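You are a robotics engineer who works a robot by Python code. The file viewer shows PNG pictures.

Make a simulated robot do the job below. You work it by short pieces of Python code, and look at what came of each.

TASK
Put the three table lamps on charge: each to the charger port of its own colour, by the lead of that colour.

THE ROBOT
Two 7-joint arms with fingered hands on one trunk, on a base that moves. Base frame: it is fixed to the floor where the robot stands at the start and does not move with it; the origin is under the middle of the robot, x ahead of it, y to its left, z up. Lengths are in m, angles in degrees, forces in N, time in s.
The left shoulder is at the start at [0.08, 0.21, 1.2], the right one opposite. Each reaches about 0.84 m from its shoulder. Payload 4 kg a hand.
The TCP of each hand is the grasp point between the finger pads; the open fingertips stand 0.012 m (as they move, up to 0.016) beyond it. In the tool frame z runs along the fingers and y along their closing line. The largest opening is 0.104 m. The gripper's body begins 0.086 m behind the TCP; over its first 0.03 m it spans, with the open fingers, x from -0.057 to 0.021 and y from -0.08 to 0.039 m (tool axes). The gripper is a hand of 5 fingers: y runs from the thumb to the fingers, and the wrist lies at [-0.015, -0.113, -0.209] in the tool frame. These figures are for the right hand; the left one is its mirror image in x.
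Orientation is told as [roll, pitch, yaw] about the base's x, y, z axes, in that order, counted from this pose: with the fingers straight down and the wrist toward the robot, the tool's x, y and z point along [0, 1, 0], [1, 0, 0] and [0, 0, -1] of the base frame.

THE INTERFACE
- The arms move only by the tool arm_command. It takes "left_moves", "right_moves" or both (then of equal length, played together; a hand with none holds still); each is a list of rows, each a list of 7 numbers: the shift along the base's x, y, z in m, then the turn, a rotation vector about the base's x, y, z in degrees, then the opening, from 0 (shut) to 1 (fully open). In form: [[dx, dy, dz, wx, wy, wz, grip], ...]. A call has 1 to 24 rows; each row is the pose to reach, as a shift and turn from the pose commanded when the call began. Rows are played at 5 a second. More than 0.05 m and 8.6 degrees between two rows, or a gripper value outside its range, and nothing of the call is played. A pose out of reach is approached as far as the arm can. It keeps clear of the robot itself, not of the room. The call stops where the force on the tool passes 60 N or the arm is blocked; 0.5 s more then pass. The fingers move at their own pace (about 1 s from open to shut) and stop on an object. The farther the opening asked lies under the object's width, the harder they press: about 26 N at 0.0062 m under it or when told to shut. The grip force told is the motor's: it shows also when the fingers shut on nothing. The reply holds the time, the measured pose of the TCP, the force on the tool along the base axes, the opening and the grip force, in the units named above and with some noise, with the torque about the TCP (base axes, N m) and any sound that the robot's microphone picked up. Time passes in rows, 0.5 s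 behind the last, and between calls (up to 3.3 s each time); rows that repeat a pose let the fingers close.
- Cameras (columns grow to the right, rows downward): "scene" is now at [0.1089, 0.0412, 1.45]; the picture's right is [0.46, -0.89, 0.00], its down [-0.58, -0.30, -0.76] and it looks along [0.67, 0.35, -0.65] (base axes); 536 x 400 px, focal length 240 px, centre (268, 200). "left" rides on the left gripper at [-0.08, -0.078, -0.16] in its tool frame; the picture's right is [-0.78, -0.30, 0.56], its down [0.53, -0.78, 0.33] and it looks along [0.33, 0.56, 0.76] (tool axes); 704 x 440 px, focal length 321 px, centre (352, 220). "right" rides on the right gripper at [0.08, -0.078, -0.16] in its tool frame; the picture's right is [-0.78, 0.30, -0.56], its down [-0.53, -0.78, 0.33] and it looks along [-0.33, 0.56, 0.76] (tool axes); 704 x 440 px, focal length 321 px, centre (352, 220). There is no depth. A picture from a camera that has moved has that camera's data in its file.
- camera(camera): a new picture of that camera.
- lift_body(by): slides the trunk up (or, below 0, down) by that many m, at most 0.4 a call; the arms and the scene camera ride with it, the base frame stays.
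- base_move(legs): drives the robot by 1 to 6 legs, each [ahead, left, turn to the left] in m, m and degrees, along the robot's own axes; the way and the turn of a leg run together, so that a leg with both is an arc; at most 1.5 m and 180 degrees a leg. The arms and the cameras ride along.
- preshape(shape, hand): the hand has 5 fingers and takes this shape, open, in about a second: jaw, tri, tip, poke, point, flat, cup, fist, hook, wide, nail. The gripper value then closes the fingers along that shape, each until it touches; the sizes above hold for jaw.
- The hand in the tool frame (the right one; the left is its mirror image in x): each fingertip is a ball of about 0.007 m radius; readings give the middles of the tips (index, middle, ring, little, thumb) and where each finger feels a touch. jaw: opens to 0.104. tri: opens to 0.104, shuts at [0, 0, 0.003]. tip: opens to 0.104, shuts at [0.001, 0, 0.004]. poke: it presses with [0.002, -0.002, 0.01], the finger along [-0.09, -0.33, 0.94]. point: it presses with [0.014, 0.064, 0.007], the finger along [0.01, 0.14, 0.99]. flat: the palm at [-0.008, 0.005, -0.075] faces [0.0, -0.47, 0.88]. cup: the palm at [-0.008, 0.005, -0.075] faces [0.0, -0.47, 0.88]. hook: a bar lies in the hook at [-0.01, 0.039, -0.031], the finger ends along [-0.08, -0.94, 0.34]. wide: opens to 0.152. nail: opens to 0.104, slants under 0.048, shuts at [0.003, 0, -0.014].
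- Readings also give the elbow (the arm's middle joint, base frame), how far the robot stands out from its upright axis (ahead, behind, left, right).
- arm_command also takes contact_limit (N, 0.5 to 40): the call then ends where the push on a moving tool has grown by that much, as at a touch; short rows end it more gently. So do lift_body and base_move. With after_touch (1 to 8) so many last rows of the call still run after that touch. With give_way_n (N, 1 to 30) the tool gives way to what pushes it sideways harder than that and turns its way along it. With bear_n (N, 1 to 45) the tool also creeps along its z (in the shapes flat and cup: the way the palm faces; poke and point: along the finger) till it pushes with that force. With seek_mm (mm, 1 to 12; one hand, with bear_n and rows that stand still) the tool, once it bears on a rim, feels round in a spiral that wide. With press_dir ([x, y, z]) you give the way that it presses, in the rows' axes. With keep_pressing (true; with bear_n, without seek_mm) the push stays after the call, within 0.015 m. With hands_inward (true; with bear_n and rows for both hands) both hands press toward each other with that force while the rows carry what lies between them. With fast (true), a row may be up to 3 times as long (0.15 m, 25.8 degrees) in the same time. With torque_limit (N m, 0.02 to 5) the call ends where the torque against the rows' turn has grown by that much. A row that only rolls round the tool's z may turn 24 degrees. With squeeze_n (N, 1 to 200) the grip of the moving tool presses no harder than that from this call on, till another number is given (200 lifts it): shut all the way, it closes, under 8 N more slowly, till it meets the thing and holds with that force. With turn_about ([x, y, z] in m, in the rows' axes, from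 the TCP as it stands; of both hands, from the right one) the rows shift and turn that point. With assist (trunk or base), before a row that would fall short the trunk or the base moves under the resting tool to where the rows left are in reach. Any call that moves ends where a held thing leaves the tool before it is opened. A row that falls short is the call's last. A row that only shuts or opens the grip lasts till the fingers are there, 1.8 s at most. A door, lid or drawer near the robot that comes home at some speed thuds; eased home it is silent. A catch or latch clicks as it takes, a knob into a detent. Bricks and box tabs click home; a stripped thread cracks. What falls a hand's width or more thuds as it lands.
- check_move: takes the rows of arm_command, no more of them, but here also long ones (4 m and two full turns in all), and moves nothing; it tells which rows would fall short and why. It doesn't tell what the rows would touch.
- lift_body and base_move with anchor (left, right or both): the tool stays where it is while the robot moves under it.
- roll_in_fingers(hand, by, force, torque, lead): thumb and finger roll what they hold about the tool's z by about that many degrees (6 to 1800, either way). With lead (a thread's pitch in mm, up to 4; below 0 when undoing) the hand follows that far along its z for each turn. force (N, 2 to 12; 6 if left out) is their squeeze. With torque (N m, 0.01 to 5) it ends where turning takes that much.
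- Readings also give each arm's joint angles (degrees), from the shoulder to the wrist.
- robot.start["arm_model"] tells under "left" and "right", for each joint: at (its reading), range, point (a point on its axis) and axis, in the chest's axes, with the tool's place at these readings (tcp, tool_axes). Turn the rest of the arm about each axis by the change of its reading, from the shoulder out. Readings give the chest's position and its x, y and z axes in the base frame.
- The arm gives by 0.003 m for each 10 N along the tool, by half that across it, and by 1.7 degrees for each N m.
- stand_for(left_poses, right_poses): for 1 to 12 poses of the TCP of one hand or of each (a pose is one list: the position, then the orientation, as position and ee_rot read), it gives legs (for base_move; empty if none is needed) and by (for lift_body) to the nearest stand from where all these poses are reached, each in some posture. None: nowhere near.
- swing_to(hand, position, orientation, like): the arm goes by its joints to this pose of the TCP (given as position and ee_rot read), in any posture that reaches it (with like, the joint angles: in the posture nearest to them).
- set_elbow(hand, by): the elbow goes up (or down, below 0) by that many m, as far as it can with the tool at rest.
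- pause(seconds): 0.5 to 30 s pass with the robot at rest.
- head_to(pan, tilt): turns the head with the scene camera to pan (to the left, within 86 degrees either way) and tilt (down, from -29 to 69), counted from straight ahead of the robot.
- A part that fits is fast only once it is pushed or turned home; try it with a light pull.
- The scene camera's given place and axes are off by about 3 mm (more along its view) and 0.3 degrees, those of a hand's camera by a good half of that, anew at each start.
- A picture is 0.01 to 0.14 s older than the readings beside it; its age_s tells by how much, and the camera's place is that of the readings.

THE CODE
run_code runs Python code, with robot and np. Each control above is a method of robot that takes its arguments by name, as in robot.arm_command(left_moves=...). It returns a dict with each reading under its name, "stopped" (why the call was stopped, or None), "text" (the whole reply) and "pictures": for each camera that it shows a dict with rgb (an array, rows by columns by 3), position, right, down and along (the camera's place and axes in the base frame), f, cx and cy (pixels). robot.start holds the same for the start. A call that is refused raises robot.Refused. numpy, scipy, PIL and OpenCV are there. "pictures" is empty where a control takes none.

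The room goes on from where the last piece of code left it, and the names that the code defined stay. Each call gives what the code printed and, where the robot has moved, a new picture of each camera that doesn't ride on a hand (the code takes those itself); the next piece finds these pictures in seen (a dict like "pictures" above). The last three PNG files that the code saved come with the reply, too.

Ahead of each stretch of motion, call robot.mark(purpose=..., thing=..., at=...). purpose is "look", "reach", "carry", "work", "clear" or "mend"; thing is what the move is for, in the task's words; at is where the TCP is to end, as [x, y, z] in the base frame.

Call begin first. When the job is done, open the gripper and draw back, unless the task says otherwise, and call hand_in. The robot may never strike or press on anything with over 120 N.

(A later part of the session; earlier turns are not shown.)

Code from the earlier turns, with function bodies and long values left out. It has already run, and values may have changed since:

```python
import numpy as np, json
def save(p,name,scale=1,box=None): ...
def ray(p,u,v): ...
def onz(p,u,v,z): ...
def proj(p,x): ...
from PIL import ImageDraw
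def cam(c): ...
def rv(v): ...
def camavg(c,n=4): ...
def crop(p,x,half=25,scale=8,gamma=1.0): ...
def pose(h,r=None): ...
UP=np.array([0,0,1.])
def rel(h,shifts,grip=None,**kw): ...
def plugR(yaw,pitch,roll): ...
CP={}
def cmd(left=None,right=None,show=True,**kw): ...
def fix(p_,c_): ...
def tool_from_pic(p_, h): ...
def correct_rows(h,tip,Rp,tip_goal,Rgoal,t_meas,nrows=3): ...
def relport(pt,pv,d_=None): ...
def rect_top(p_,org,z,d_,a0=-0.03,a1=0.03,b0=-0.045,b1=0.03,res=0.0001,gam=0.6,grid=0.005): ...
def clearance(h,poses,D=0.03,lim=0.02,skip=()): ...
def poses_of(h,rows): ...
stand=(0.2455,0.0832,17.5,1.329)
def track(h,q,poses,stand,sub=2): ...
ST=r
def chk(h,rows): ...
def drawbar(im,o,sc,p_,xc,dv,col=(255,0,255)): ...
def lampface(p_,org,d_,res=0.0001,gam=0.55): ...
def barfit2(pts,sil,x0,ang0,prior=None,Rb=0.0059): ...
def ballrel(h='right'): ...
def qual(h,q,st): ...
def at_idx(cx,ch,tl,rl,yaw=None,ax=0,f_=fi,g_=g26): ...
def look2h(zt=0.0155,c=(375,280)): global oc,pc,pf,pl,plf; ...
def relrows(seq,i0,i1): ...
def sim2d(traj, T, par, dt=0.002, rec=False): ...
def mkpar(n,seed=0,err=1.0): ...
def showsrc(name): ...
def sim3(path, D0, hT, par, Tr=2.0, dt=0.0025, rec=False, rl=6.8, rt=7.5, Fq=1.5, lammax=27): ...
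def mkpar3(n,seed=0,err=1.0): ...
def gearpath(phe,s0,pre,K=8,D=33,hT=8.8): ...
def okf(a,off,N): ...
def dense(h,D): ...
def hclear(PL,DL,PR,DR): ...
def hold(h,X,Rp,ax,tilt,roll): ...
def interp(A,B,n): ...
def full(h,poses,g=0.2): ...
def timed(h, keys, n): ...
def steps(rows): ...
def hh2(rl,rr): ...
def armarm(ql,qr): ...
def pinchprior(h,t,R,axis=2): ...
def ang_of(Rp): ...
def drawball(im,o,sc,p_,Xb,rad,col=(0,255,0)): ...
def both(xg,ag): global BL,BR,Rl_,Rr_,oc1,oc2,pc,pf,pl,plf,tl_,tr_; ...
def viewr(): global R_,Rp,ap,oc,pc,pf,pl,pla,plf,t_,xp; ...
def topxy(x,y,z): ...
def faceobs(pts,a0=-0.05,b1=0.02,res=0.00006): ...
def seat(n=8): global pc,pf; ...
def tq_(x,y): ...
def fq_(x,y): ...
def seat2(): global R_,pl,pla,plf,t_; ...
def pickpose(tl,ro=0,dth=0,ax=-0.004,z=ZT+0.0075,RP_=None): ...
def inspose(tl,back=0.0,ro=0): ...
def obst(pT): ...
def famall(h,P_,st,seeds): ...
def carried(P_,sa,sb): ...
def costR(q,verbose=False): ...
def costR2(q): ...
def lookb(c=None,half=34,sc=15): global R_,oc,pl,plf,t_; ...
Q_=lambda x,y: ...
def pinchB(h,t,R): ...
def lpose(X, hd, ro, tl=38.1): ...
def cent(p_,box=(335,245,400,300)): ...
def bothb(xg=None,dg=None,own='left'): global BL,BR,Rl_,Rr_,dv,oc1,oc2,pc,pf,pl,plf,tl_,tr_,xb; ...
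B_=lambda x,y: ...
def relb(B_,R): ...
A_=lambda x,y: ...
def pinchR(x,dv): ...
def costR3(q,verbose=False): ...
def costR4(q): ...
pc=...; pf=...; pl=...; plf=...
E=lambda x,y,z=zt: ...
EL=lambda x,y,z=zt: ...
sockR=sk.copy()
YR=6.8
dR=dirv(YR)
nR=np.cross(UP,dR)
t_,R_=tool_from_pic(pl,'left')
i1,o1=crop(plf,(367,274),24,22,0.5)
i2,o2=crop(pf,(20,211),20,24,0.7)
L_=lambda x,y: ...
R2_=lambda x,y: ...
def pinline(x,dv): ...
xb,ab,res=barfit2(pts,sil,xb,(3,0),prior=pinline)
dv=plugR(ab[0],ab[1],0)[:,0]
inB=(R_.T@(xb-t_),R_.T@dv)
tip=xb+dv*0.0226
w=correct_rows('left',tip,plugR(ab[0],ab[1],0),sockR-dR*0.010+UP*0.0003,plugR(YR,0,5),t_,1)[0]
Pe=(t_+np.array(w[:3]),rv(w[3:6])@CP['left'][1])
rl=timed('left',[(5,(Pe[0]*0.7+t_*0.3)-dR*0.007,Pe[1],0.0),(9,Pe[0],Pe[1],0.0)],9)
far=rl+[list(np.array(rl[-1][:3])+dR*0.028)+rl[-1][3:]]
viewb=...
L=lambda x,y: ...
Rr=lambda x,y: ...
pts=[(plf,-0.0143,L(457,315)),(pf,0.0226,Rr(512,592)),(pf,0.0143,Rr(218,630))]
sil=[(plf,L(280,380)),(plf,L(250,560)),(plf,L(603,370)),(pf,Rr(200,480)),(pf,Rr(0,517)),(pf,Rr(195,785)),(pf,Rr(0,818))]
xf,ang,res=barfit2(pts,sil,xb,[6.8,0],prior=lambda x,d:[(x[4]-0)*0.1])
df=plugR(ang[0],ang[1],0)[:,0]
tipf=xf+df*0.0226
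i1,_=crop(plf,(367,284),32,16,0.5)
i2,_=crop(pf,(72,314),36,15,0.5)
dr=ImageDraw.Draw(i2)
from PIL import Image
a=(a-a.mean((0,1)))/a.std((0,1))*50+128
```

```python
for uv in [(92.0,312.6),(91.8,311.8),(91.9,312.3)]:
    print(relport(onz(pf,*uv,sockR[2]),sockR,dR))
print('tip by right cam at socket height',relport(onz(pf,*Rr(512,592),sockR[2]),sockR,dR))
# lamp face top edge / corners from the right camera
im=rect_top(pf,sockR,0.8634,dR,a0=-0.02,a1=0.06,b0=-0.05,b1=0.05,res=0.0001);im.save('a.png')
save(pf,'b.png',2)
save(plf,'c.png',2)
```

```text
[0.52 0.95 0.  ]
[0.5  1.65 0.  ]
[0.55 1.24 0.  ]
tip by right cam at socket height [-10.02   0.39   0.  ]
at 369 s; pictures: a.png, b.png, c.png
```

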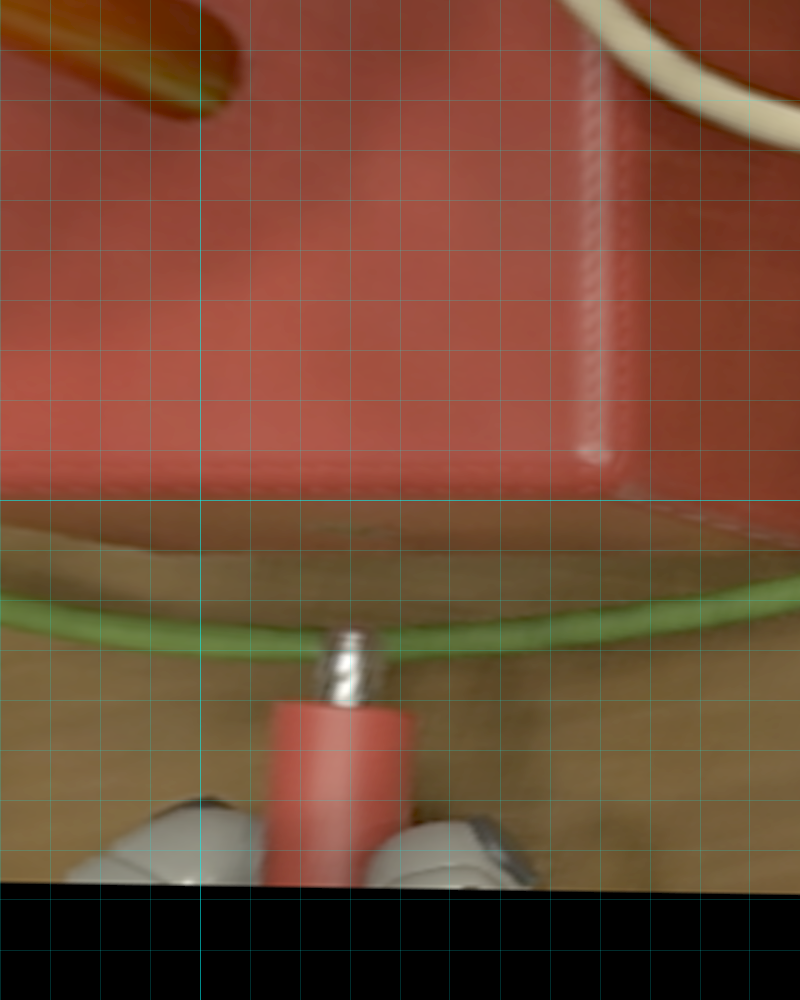

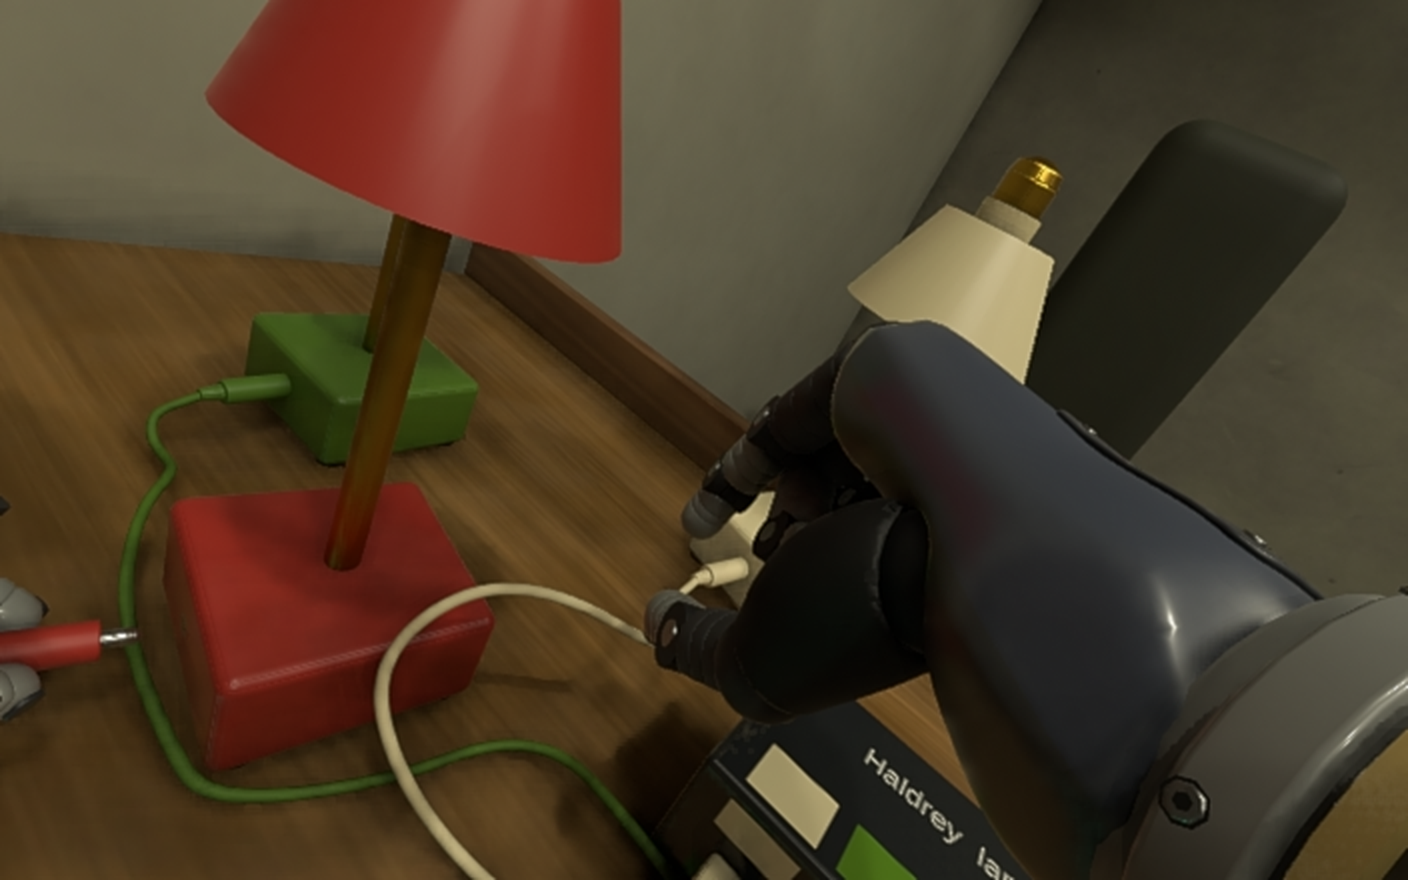

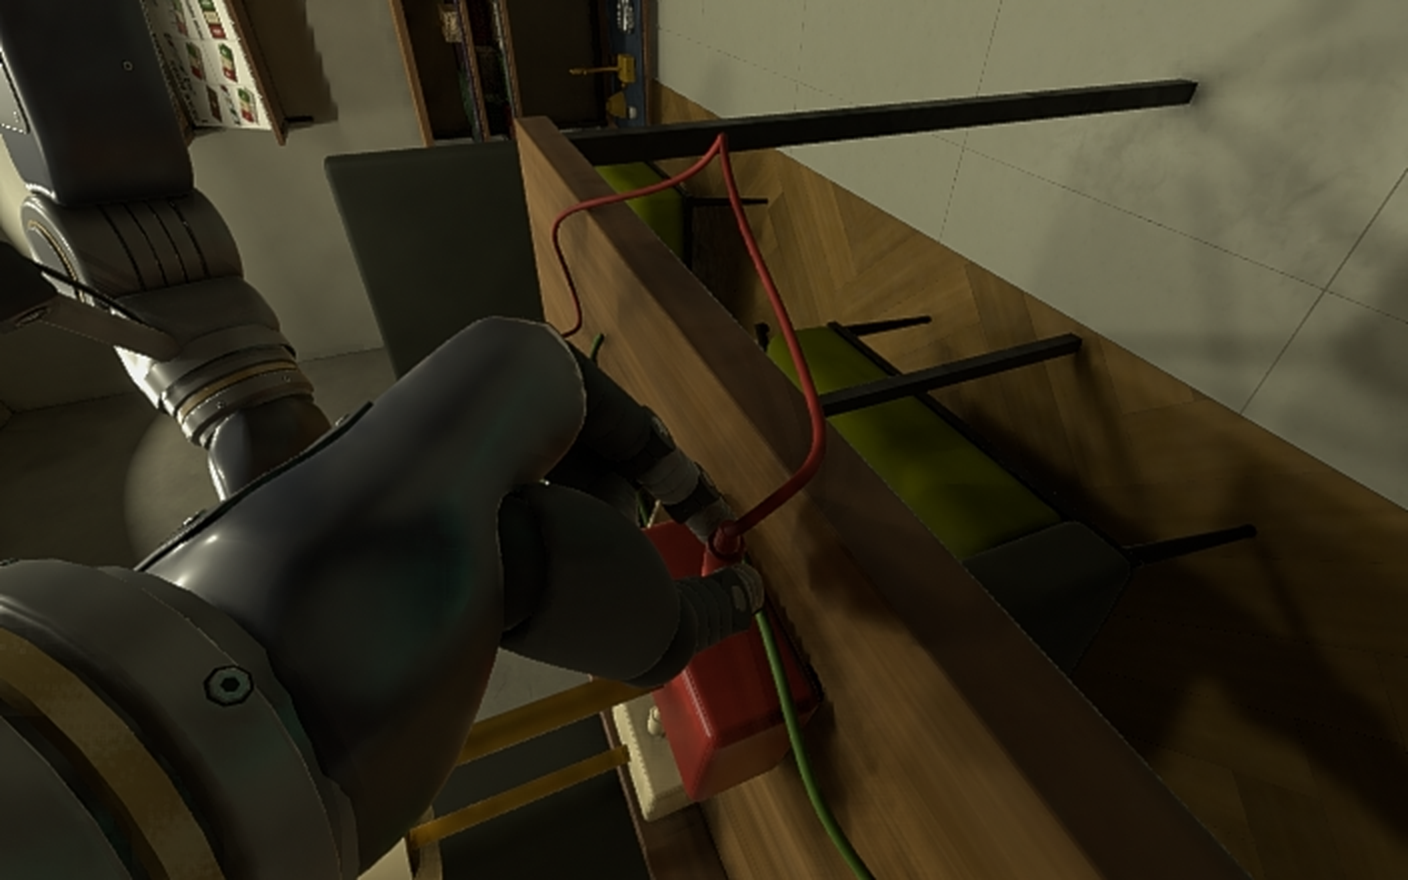

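```python
ps=[cam('right') for _ in range(16)]
pm=dict(pf);img=np.mean([q['rgb'].astype(float) for q in ps],0)
import cv2
aa=np.arange(-0.012,0.012,0.000025);bb=np.arange(0.006,-0.022,-0.000025)
A_,B_=np.meshgrid(aa,bb)
X=sockR[None,None,:]+A_[...,None]*(-nR)+B_[...,None]*dR
d_=X-pf['position'];zz=d_@pf['along'];U=d_@pf['right']/zz*pf['f']+pf['cx'];V=d_@pf['down']/zz*pf['f']+pf['cy']
print(U[0,0],V[0,0],proj(pf,X[0,0]))
o=cv2.remap(img.astype('f4'),(U-0.5).astype('f4'),(V-0.5).astype('f4'),cv2.INTER_CUBIC)
ch=o[...,0]/(o[...,1]+1e-3)
reg=o[150:330];e=((o-reg.mean((0,1)))/reg.std((0,1))*40+128).clip(0,255)
im=Image.fromarray(e.astype('u1'));im2=Image.fromarray((255*(o.clip(0,255)/255)**0.5).astype('u1'))
for I in(im,im2):
    dr=ImageDraw.Draw(I,'RGBA')
    for k in range(-10,11,2): x=(k*1e-3+0.012)/0.000025;dr.line([(x,0),(x,I.height)],fill=(0,255,255,150 if k==0 else 50))
    dr.line([(0,240),(I.width,240)],fill=(0,255,255,80))
im.save('a.png');im2.save('b.png')
```

```text
99.56154516553516 298.2864488927432 [ 99.56154517 298.28644889]
at 369 s; pictures: a.png, b.png
```

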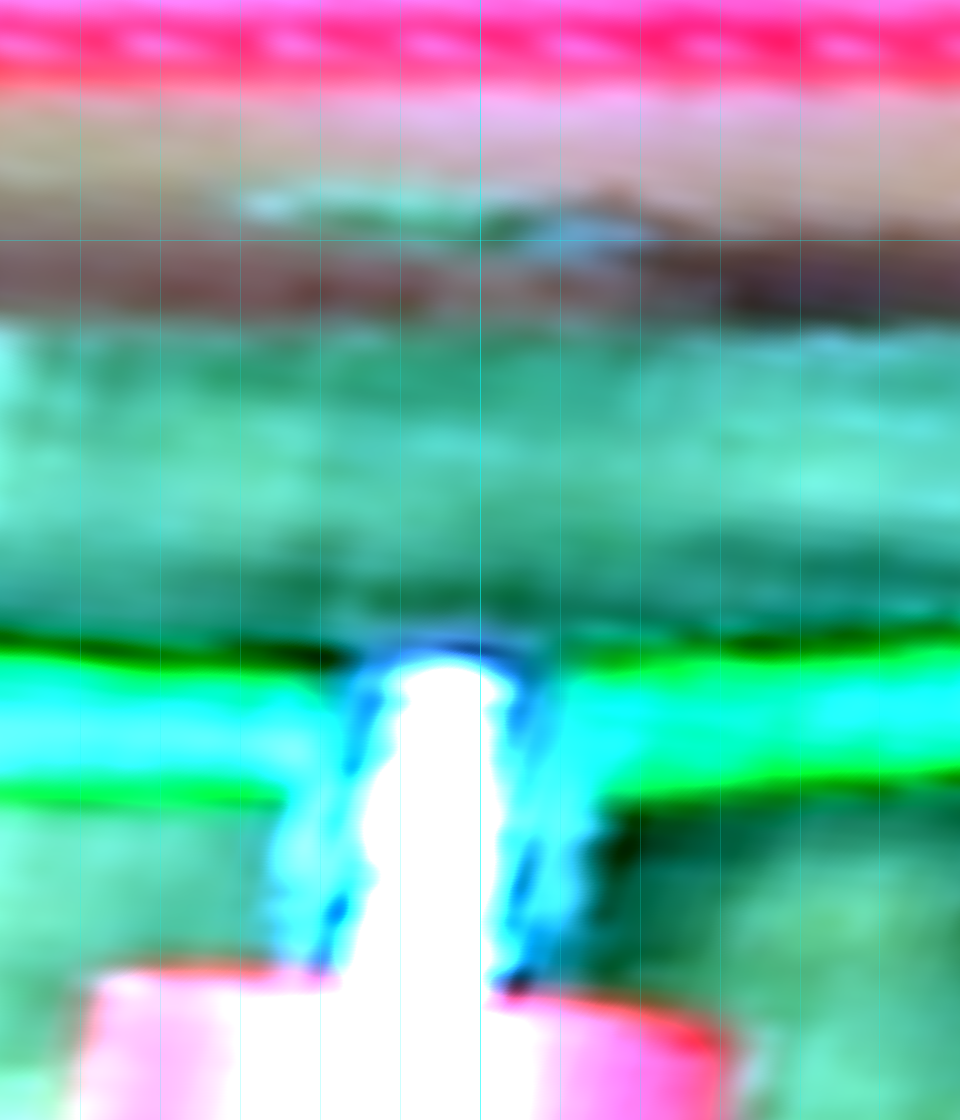

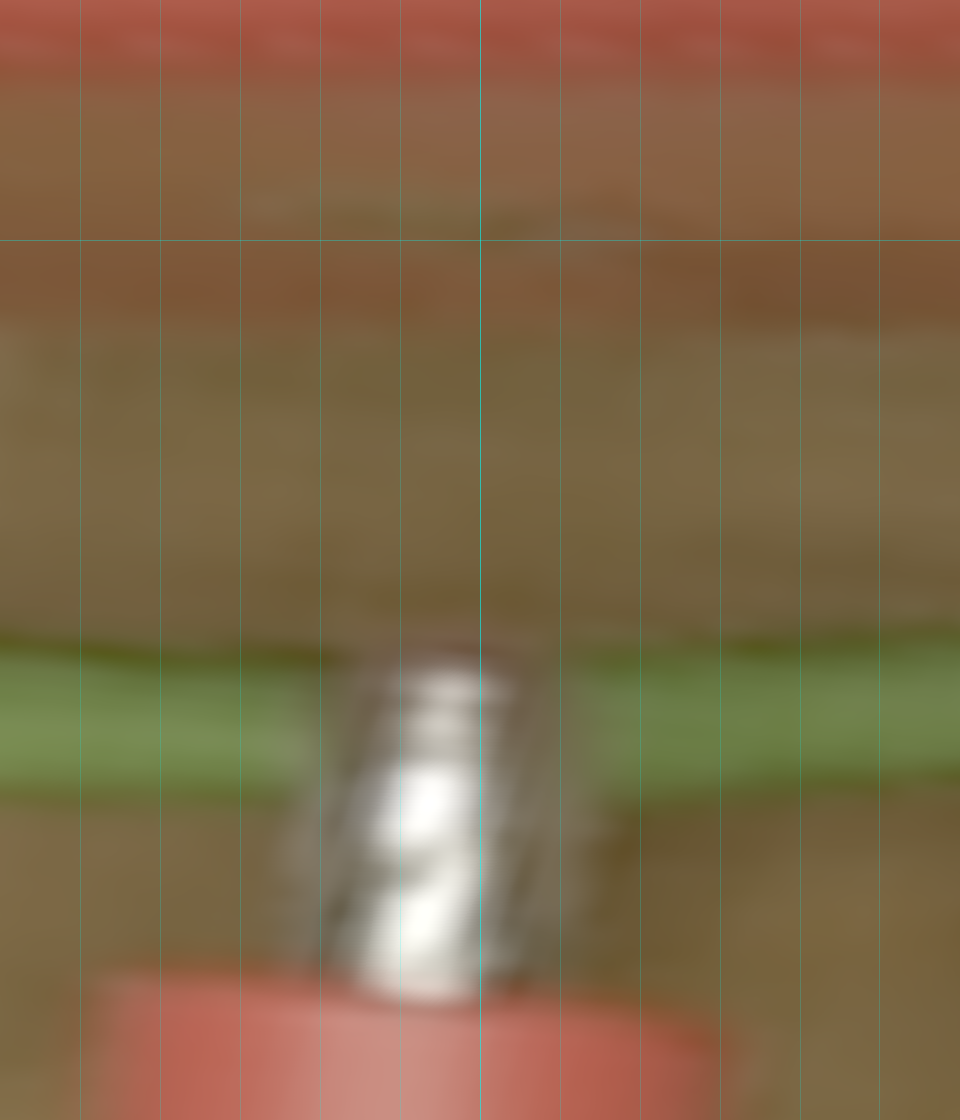

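```python
sockR2=sockR+0.0007*nR+0.0004*dR
rows=correct_rows('left',tipf,plugR(4.7,-1.5,0),sockR2-dR*0.003,plugR(YR,0,0),t_)
print(np.round(rows,4))
inB=(R_.T@(xf-t_),R_.T@plugR(4.7,-1.5,0)[:,0])
robot.mark(purpose='carry',thing="red lead's round plug into the red lamp's socket",at=list(map(float,CP['left'][0]+dR*0.018)))
r=cmd(left=rows,squeeze_n=9)
viewb()
def pinview():
    img=np.mean([cam('right')['rgb'].astype(float) for _ in range(12)],0)
    aa=np.arange(-0.014,0.014,0.00003);bb=np.arange(0.008,-0.03,-0.00003);A_,B_=np.meshgrid(aa,bb)
    X=sockR[None,None,:]+A_[...,None]*(-nR)+B_[...,None]*dR
    d_=X-pf['position'];zz=d_@pf['along'];U=d_@pf['right']/zz*pf['f']+pf['cx'];V=d_@pf['down']/zz*pf['f']+pf['cy']
    o=cv2.remap(img.astype('f4'),(U-0.5).astype('f4'),(V-0.5).astype('f4'),cv2.INTER_CUBIC)
    I=Image.fromarray((255*(o.clip(0,255)/255)**0.5).astype('u1'));dr=ImageDraw.Draw(I,'RGBA')
    for k in range(-12,13,2): x=(k*1e-3+0.014)/0.00003;dr.line([(x,0),(x,I.height)],fill=(0,255,255,150 if k==0 else 40))
    for k in range(-28,8,2): y=(0.008-k*1e-3)/0.00003;dr.line([(0,y),(I.width,y)],fill=(0,255,255,150 if k==0 else 40))
    return I
pinview().save('c.png')
```

```text
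[[ 0.0026 -0.     -0.0003  0.0501 -0.4975  0.7     0.    ]
 [ 0.0051 -0.     -0.0006  0.1002 -0.995   1.3999  0.    ]
 [ 0.0077 -0.0001 -0.0009  0.1503 -1.4925  2.0999  0.    ]]
t 369.6 stopped: None {}
  left [0.5516, 0.4131, 0.8486] [48.9, 4.4, -83.9] F [-0.1, 0.4, 0.4] T [-0.03, 0.0, 0.02] w 0.0058 gf 8.8
     q [-8.0, -25.1, 22.0, 107.4, 61.3, -56.6, -138.8] elbowT [-0.408  0.633  1.017] tips [-0.0008, 0.0103, 0.0042] [-0.0001, -0.0119, 0.0032]
   >> left_touch: [[-0.0005, 0.0048, 0.0038], -, -, -, [0.0005, -0.0064, 0.0023]]
   >> left joints allow a turn about the tool's z of: [120.0, -60.0]
pred [-2.93  0.18 -0.86] 7.0 -0.2
(335, 252) (36, 278)
at 370 s; pictures: scene, a.png, b.png, c.png
```

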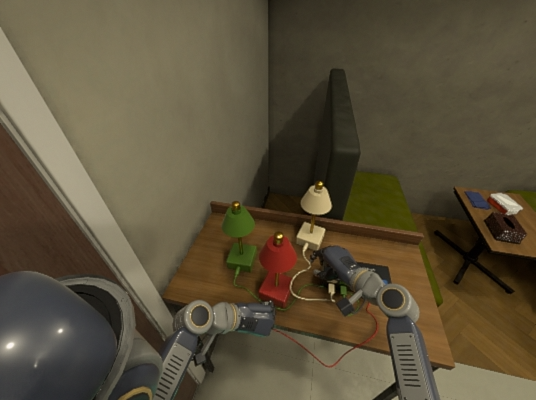

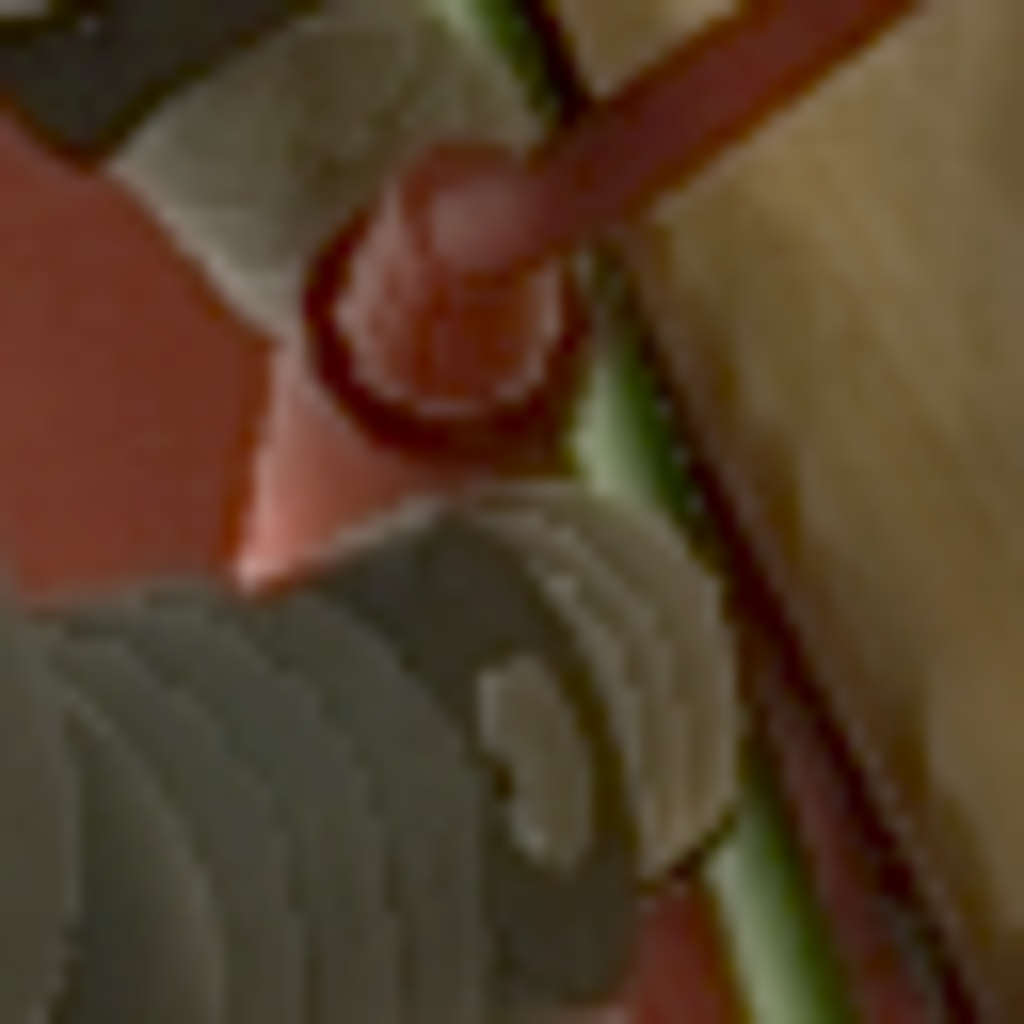

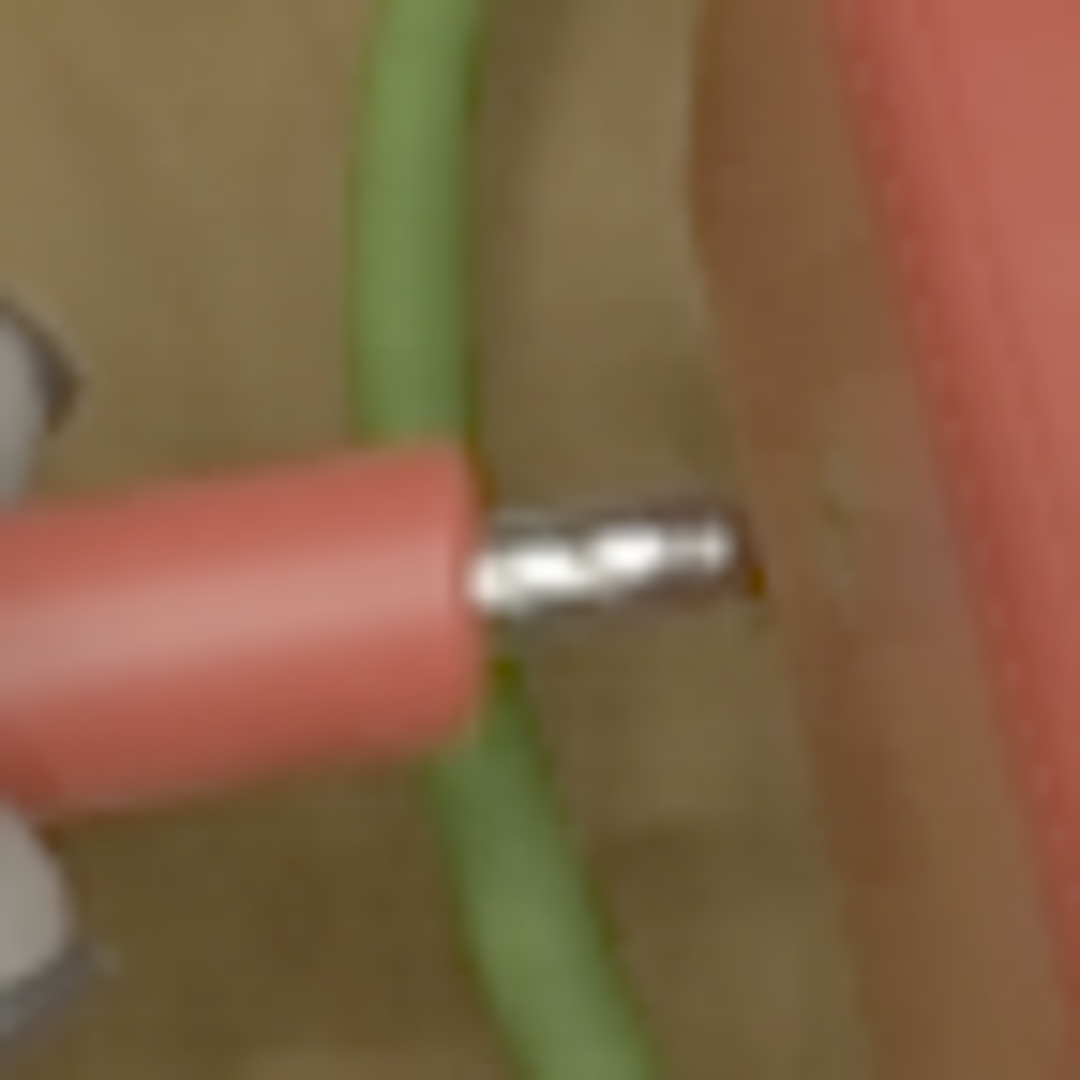

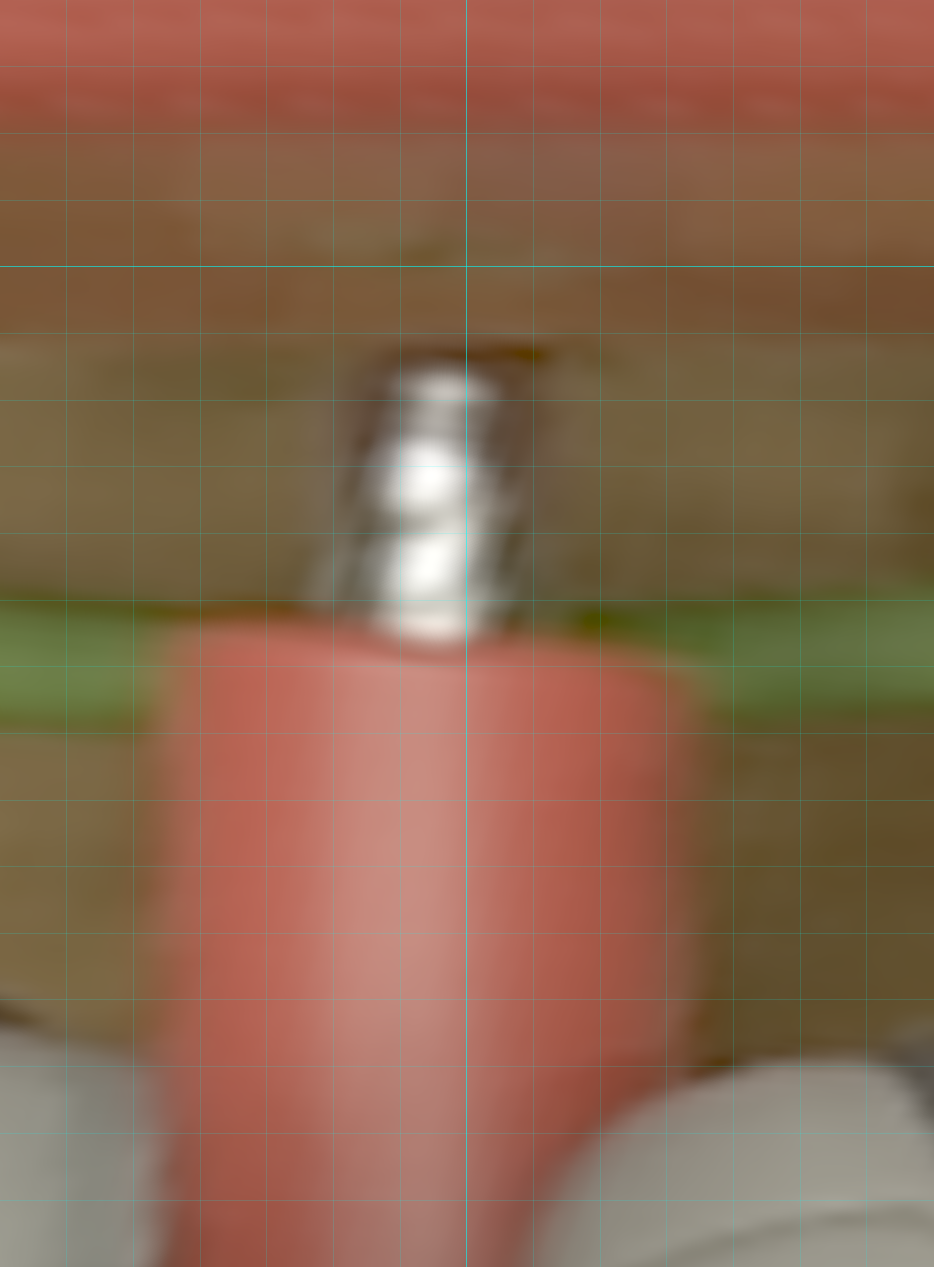

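```python
pts=[(plf,-0.0143,L(449,321)),(plf,-0.0223,L(470,213)),(pf,0.0226,Rr(752,545)),(pf,0.0143,Rr(478,592))]
sil=[(plf,L(268,390)),(plf,L(238,560)),(plf,L(578,400)),(pf,Rr(440,438)),(pf,Rr(30,513)),(pf,Rr(450,745)),(pf,Rr(60,824))]
xf,ang,res=barfit2(pts,sil,xb,[6.8,0],prior=lambda x,d:[(x[4]-0)*0.1])
df=plugR(ang[0],ang[1],0)[:,0];tipf=xf+df*0.0226
print(ang,res,relport(tipf,sockR,dR),(xf-xb)*1e3)
print('tcp from pic',t_,'pose',pose('left')[0],'CP',CP['left'][0])
i1,_=crop(plf,(367,284),32,16,0.5);drawbar(i1,o1,16,plf,xf,df);i1.save('a.png')
lampface(plf,sockR,dR).save('c.png');ballrel('left')
```

```text
[7.79837801 0.7638425 ] [-0.4  0.4 -0.1  0.1 -0.6 -0.6  0.2 -0.1 -0.1 -0.2 -0.6  0.5  0.6 -0.1 -0.5  0.1] [-2.69  0.73  0.23] [0.21443558 0.24757186 0.69916983]
tcp from pic [0.55208867 0.41173112 0.84663694] pose [0.5516 0.4131 0.8486] CP [0.55138042 0.41114209 0.84718608]
  ball along/left/up -4.5 -11.3 -1.6
  ball along/left/up -4.4 10.8 1.3
at 370 s; pictures: a.png, c.png
```

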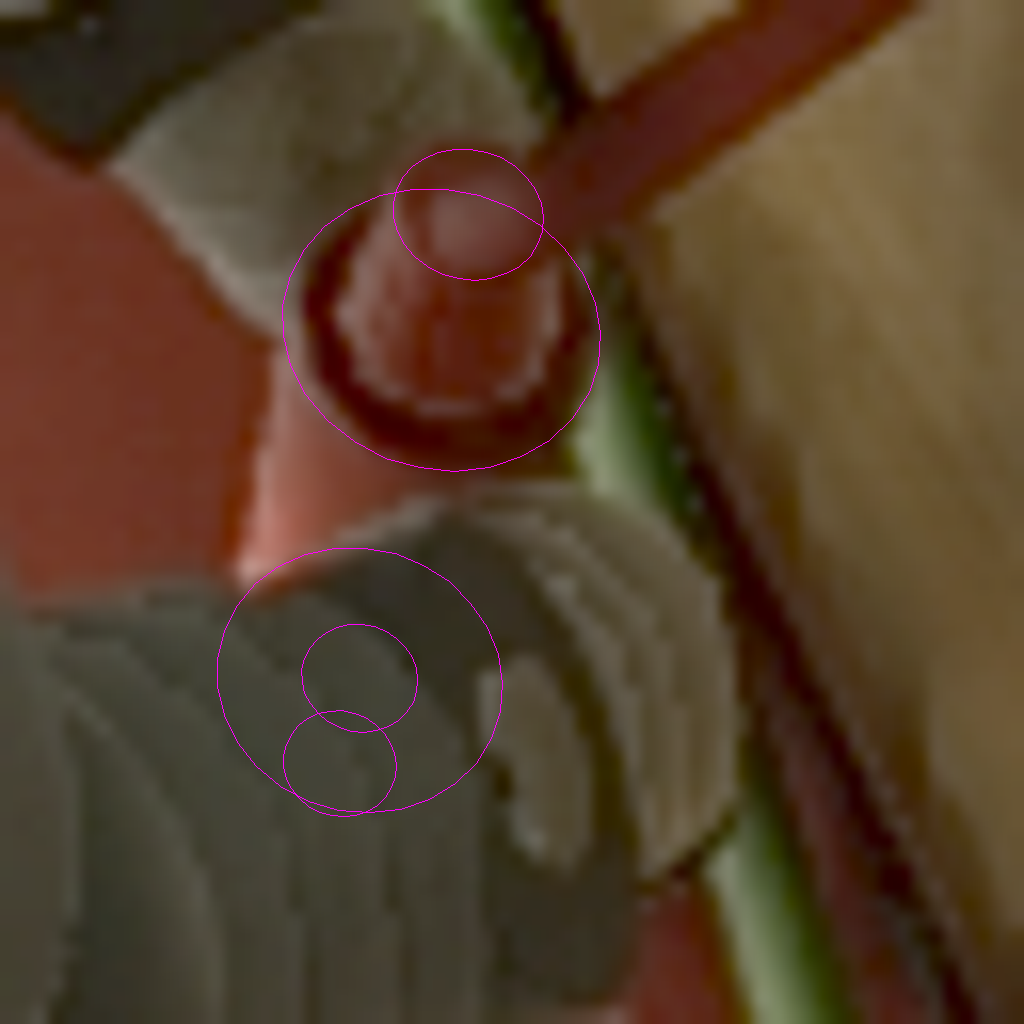

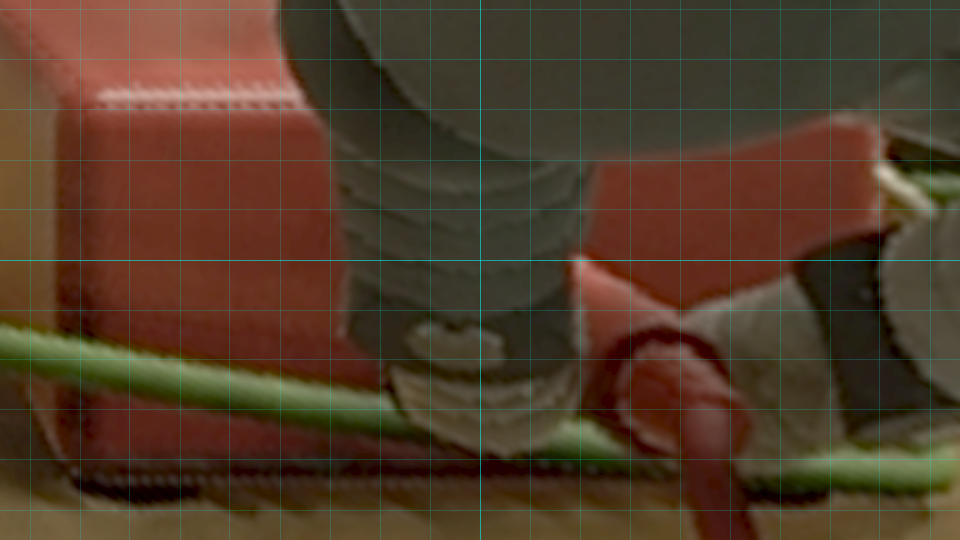

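```python
robot.mark(purpose='work',thing="red lead's round plug into the red lamp's socket",at=list(map(float,CP['left'][0]+dR*0.012)))
r=rel('left',[dR*s for s in(0.0025,0.005,0.0075)],contact_limit=3.5,squeeze_n=13)
viewb();pinview().save('c.png')
```

```text
t 371.1 stopped: stopped in row 3 (left hand): the held thing left the tool; the commanded pose is now the measured one {}
  left [0.5593, 0.4127, 0.8466] [49.1, 4.3, -84.2] F [-0.3, -0.8, -0.5] T [0.0, -0.01, -0.01] w 0.0053 gf 9.4
     q [-8.3, -23.4, 22.4, 106.6, 60.5, -57.2, -138.2] elbowT [-0.4    0.626  1.012] tips [-0.0026, 0.0009, 0.0018] [0.0044, -0.0033, -0.0003]
   >> left joints allow a turn about the tool's z of: [110.0, -70.0]
   >> stopped in row 3 (left hand): the held thing left the tool; the commanded pose is now the measured one
pred [ 5.26  0.52 -0.71] 7.0 -0.2
(335, 252) (36, 278)
at 371 s; pictures: scene, a.png, b.png, c.png
```

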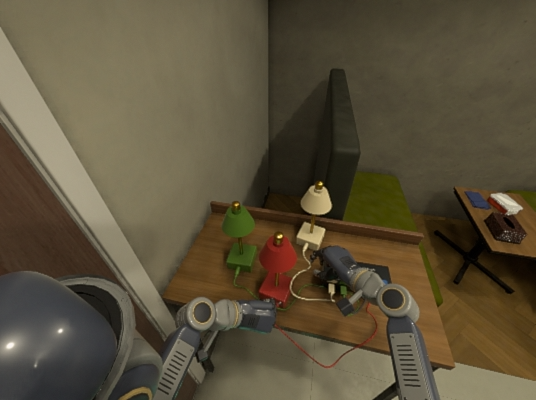

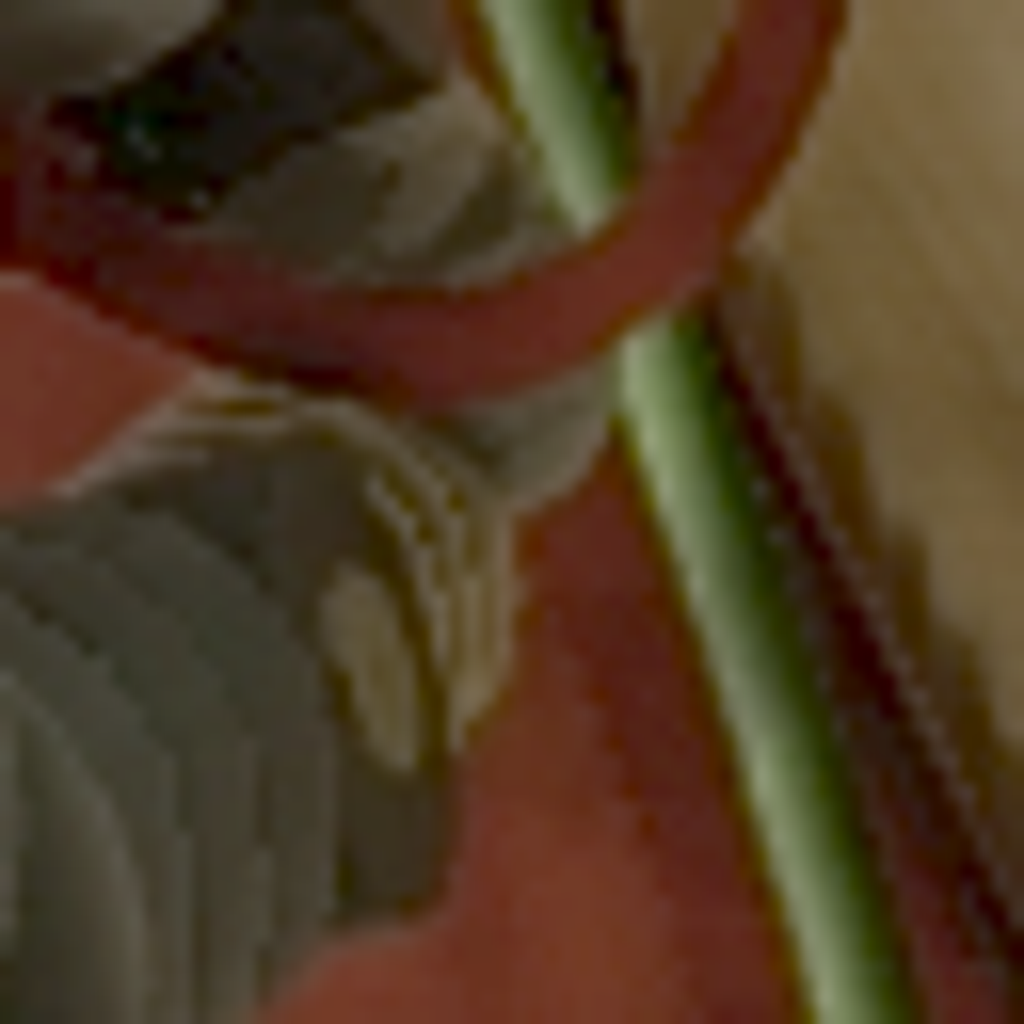

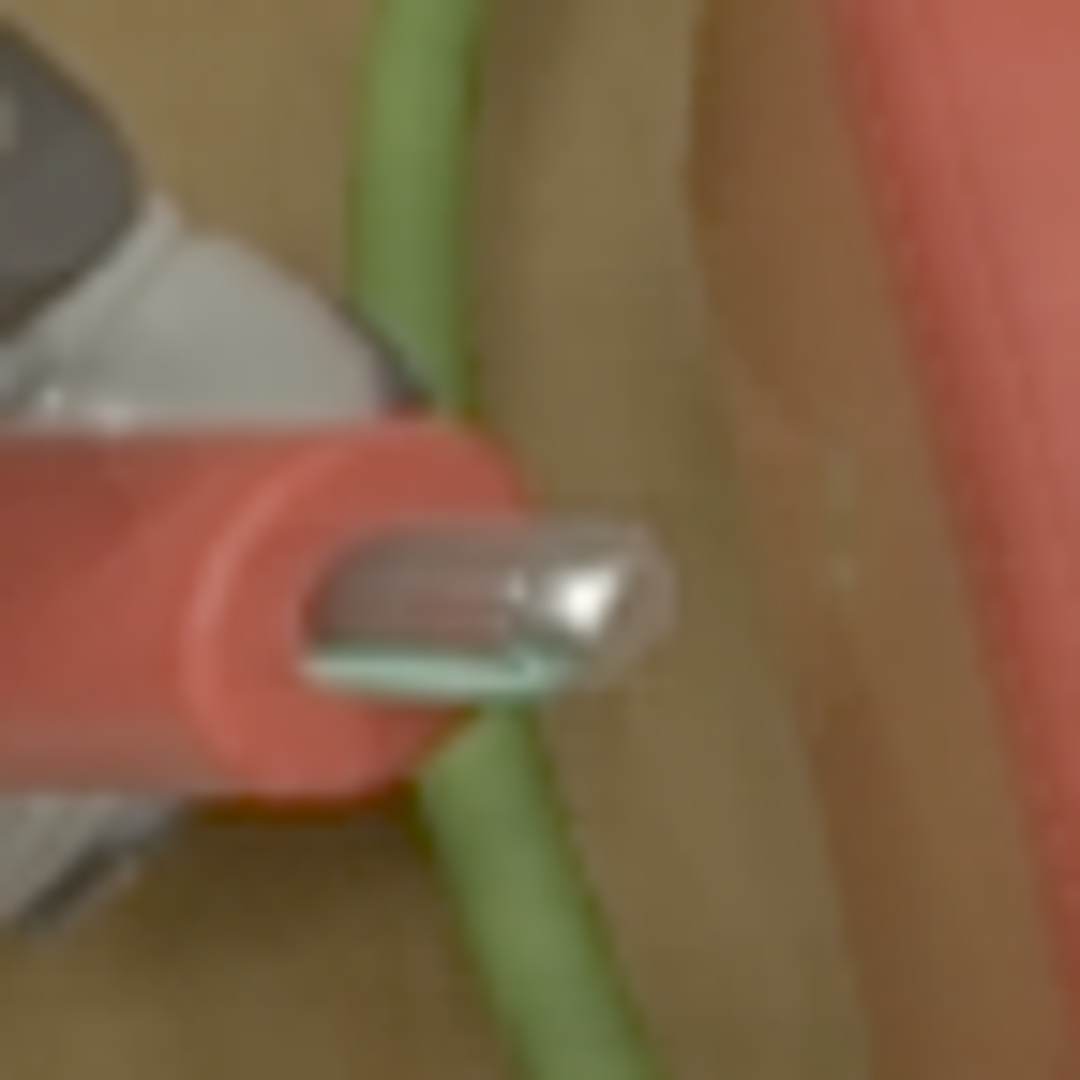

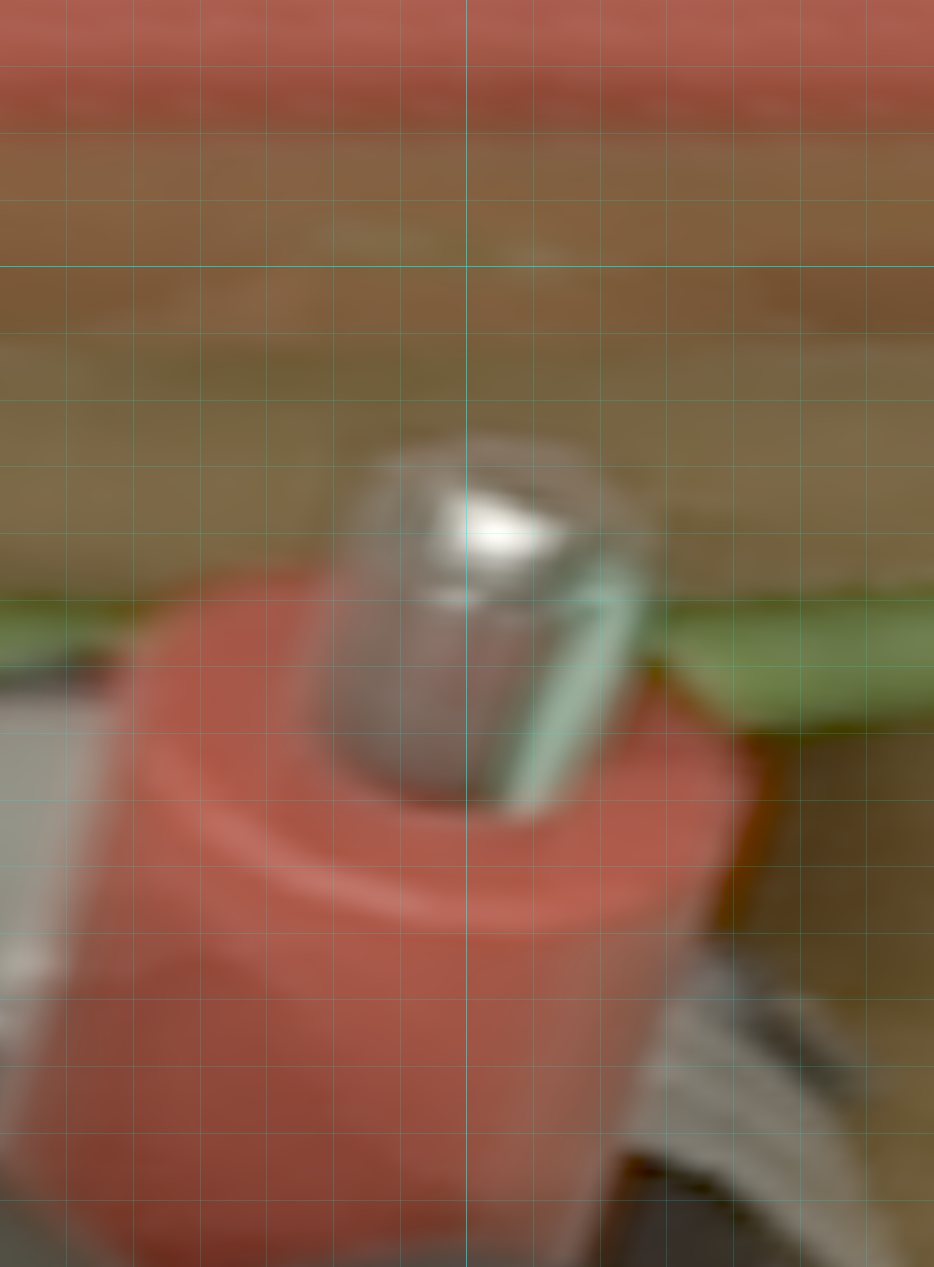

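```python
save(pf,'a.png',2);save(plf,'b.png',2)
ps_=camavg('scene',4);i,o=crop(ps_,(268,312),50,10,0.7);i.save('c.png');print(o)
print(ST['text'])
```

```text
(218, 262)
clock: 371.1
left_position: [0.5593, 0.4127, 0.8466]
left_ee_rot: [49.1, 4.3, -84.2]
left_force: [-0.3, -0.8, -0.5]
left_torque: [0.0, -0.01, -0.01]
left_width: 0.0053
left_grip_force: 9.4
left_shape: tip
left_fingertips: [[-0.0026, 0.0009, 0.0018], [0.0081, -0.0022, -0.0583], [0.0251, -0.004, -0.0653], [0.037, -0.0057, -0.0697], [0.0044, -0.0033, -0.0003]]
left_joint angles: [-8.3, -23.4, 22.4, 106.6, 60.5, -57.2, -138.2]
left_elbow: [0.1123, 0.4133, 1.0119]
right_position: [0.695, 0.3393, 0.9373]
right_ee_rot: [16.4, -31.4, 49.1]
right_force: [0.3, 0.5, 0.7]
right_torque: [-0.02, 0.01, 0.01]
right_width: 0.0187
right_grip_force: 0.1
right_shape: tip
right_fingertips: [[-0.0002, 0.0163, 0.004], [-0.009, -0.0041, -0.0477], [-0.025, -0.0071, -0.0547], [-0.0371, -0.0078, -0.0616], [0.0002, -0.0172, 0.0032]]
right_joint angles: [-18.6, 19.4, -1.5, 77.4, 55.2, -47.3, -44.8]
right_elbow: [0.3495, 0.0219, 0.993]
left joints allow a turn about the tool's z of: [110.0, -70.0]
trunk travel left (down, up): [-0.655, 0.185]
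robot x, y, heading: [0.1804, 0.1994, 3.3]
stands out: [0.573, 0.27, 0.349, 0.291]
chest position: [0.1815, 0.1973, 1.2806]
chest axes: [[0.9983, 0.0588, -0.0016], [-0.0588, 0.9983, -0.0005], [0.0015, 0.0006, 1.0]]
head pan, tilt: [27.6, 40.6]
stopped in row 3 (left hand): the held thing left the tool; the commanded pose is now the measured one
at 371 s; pictures: a.png, b.png, c.png
```

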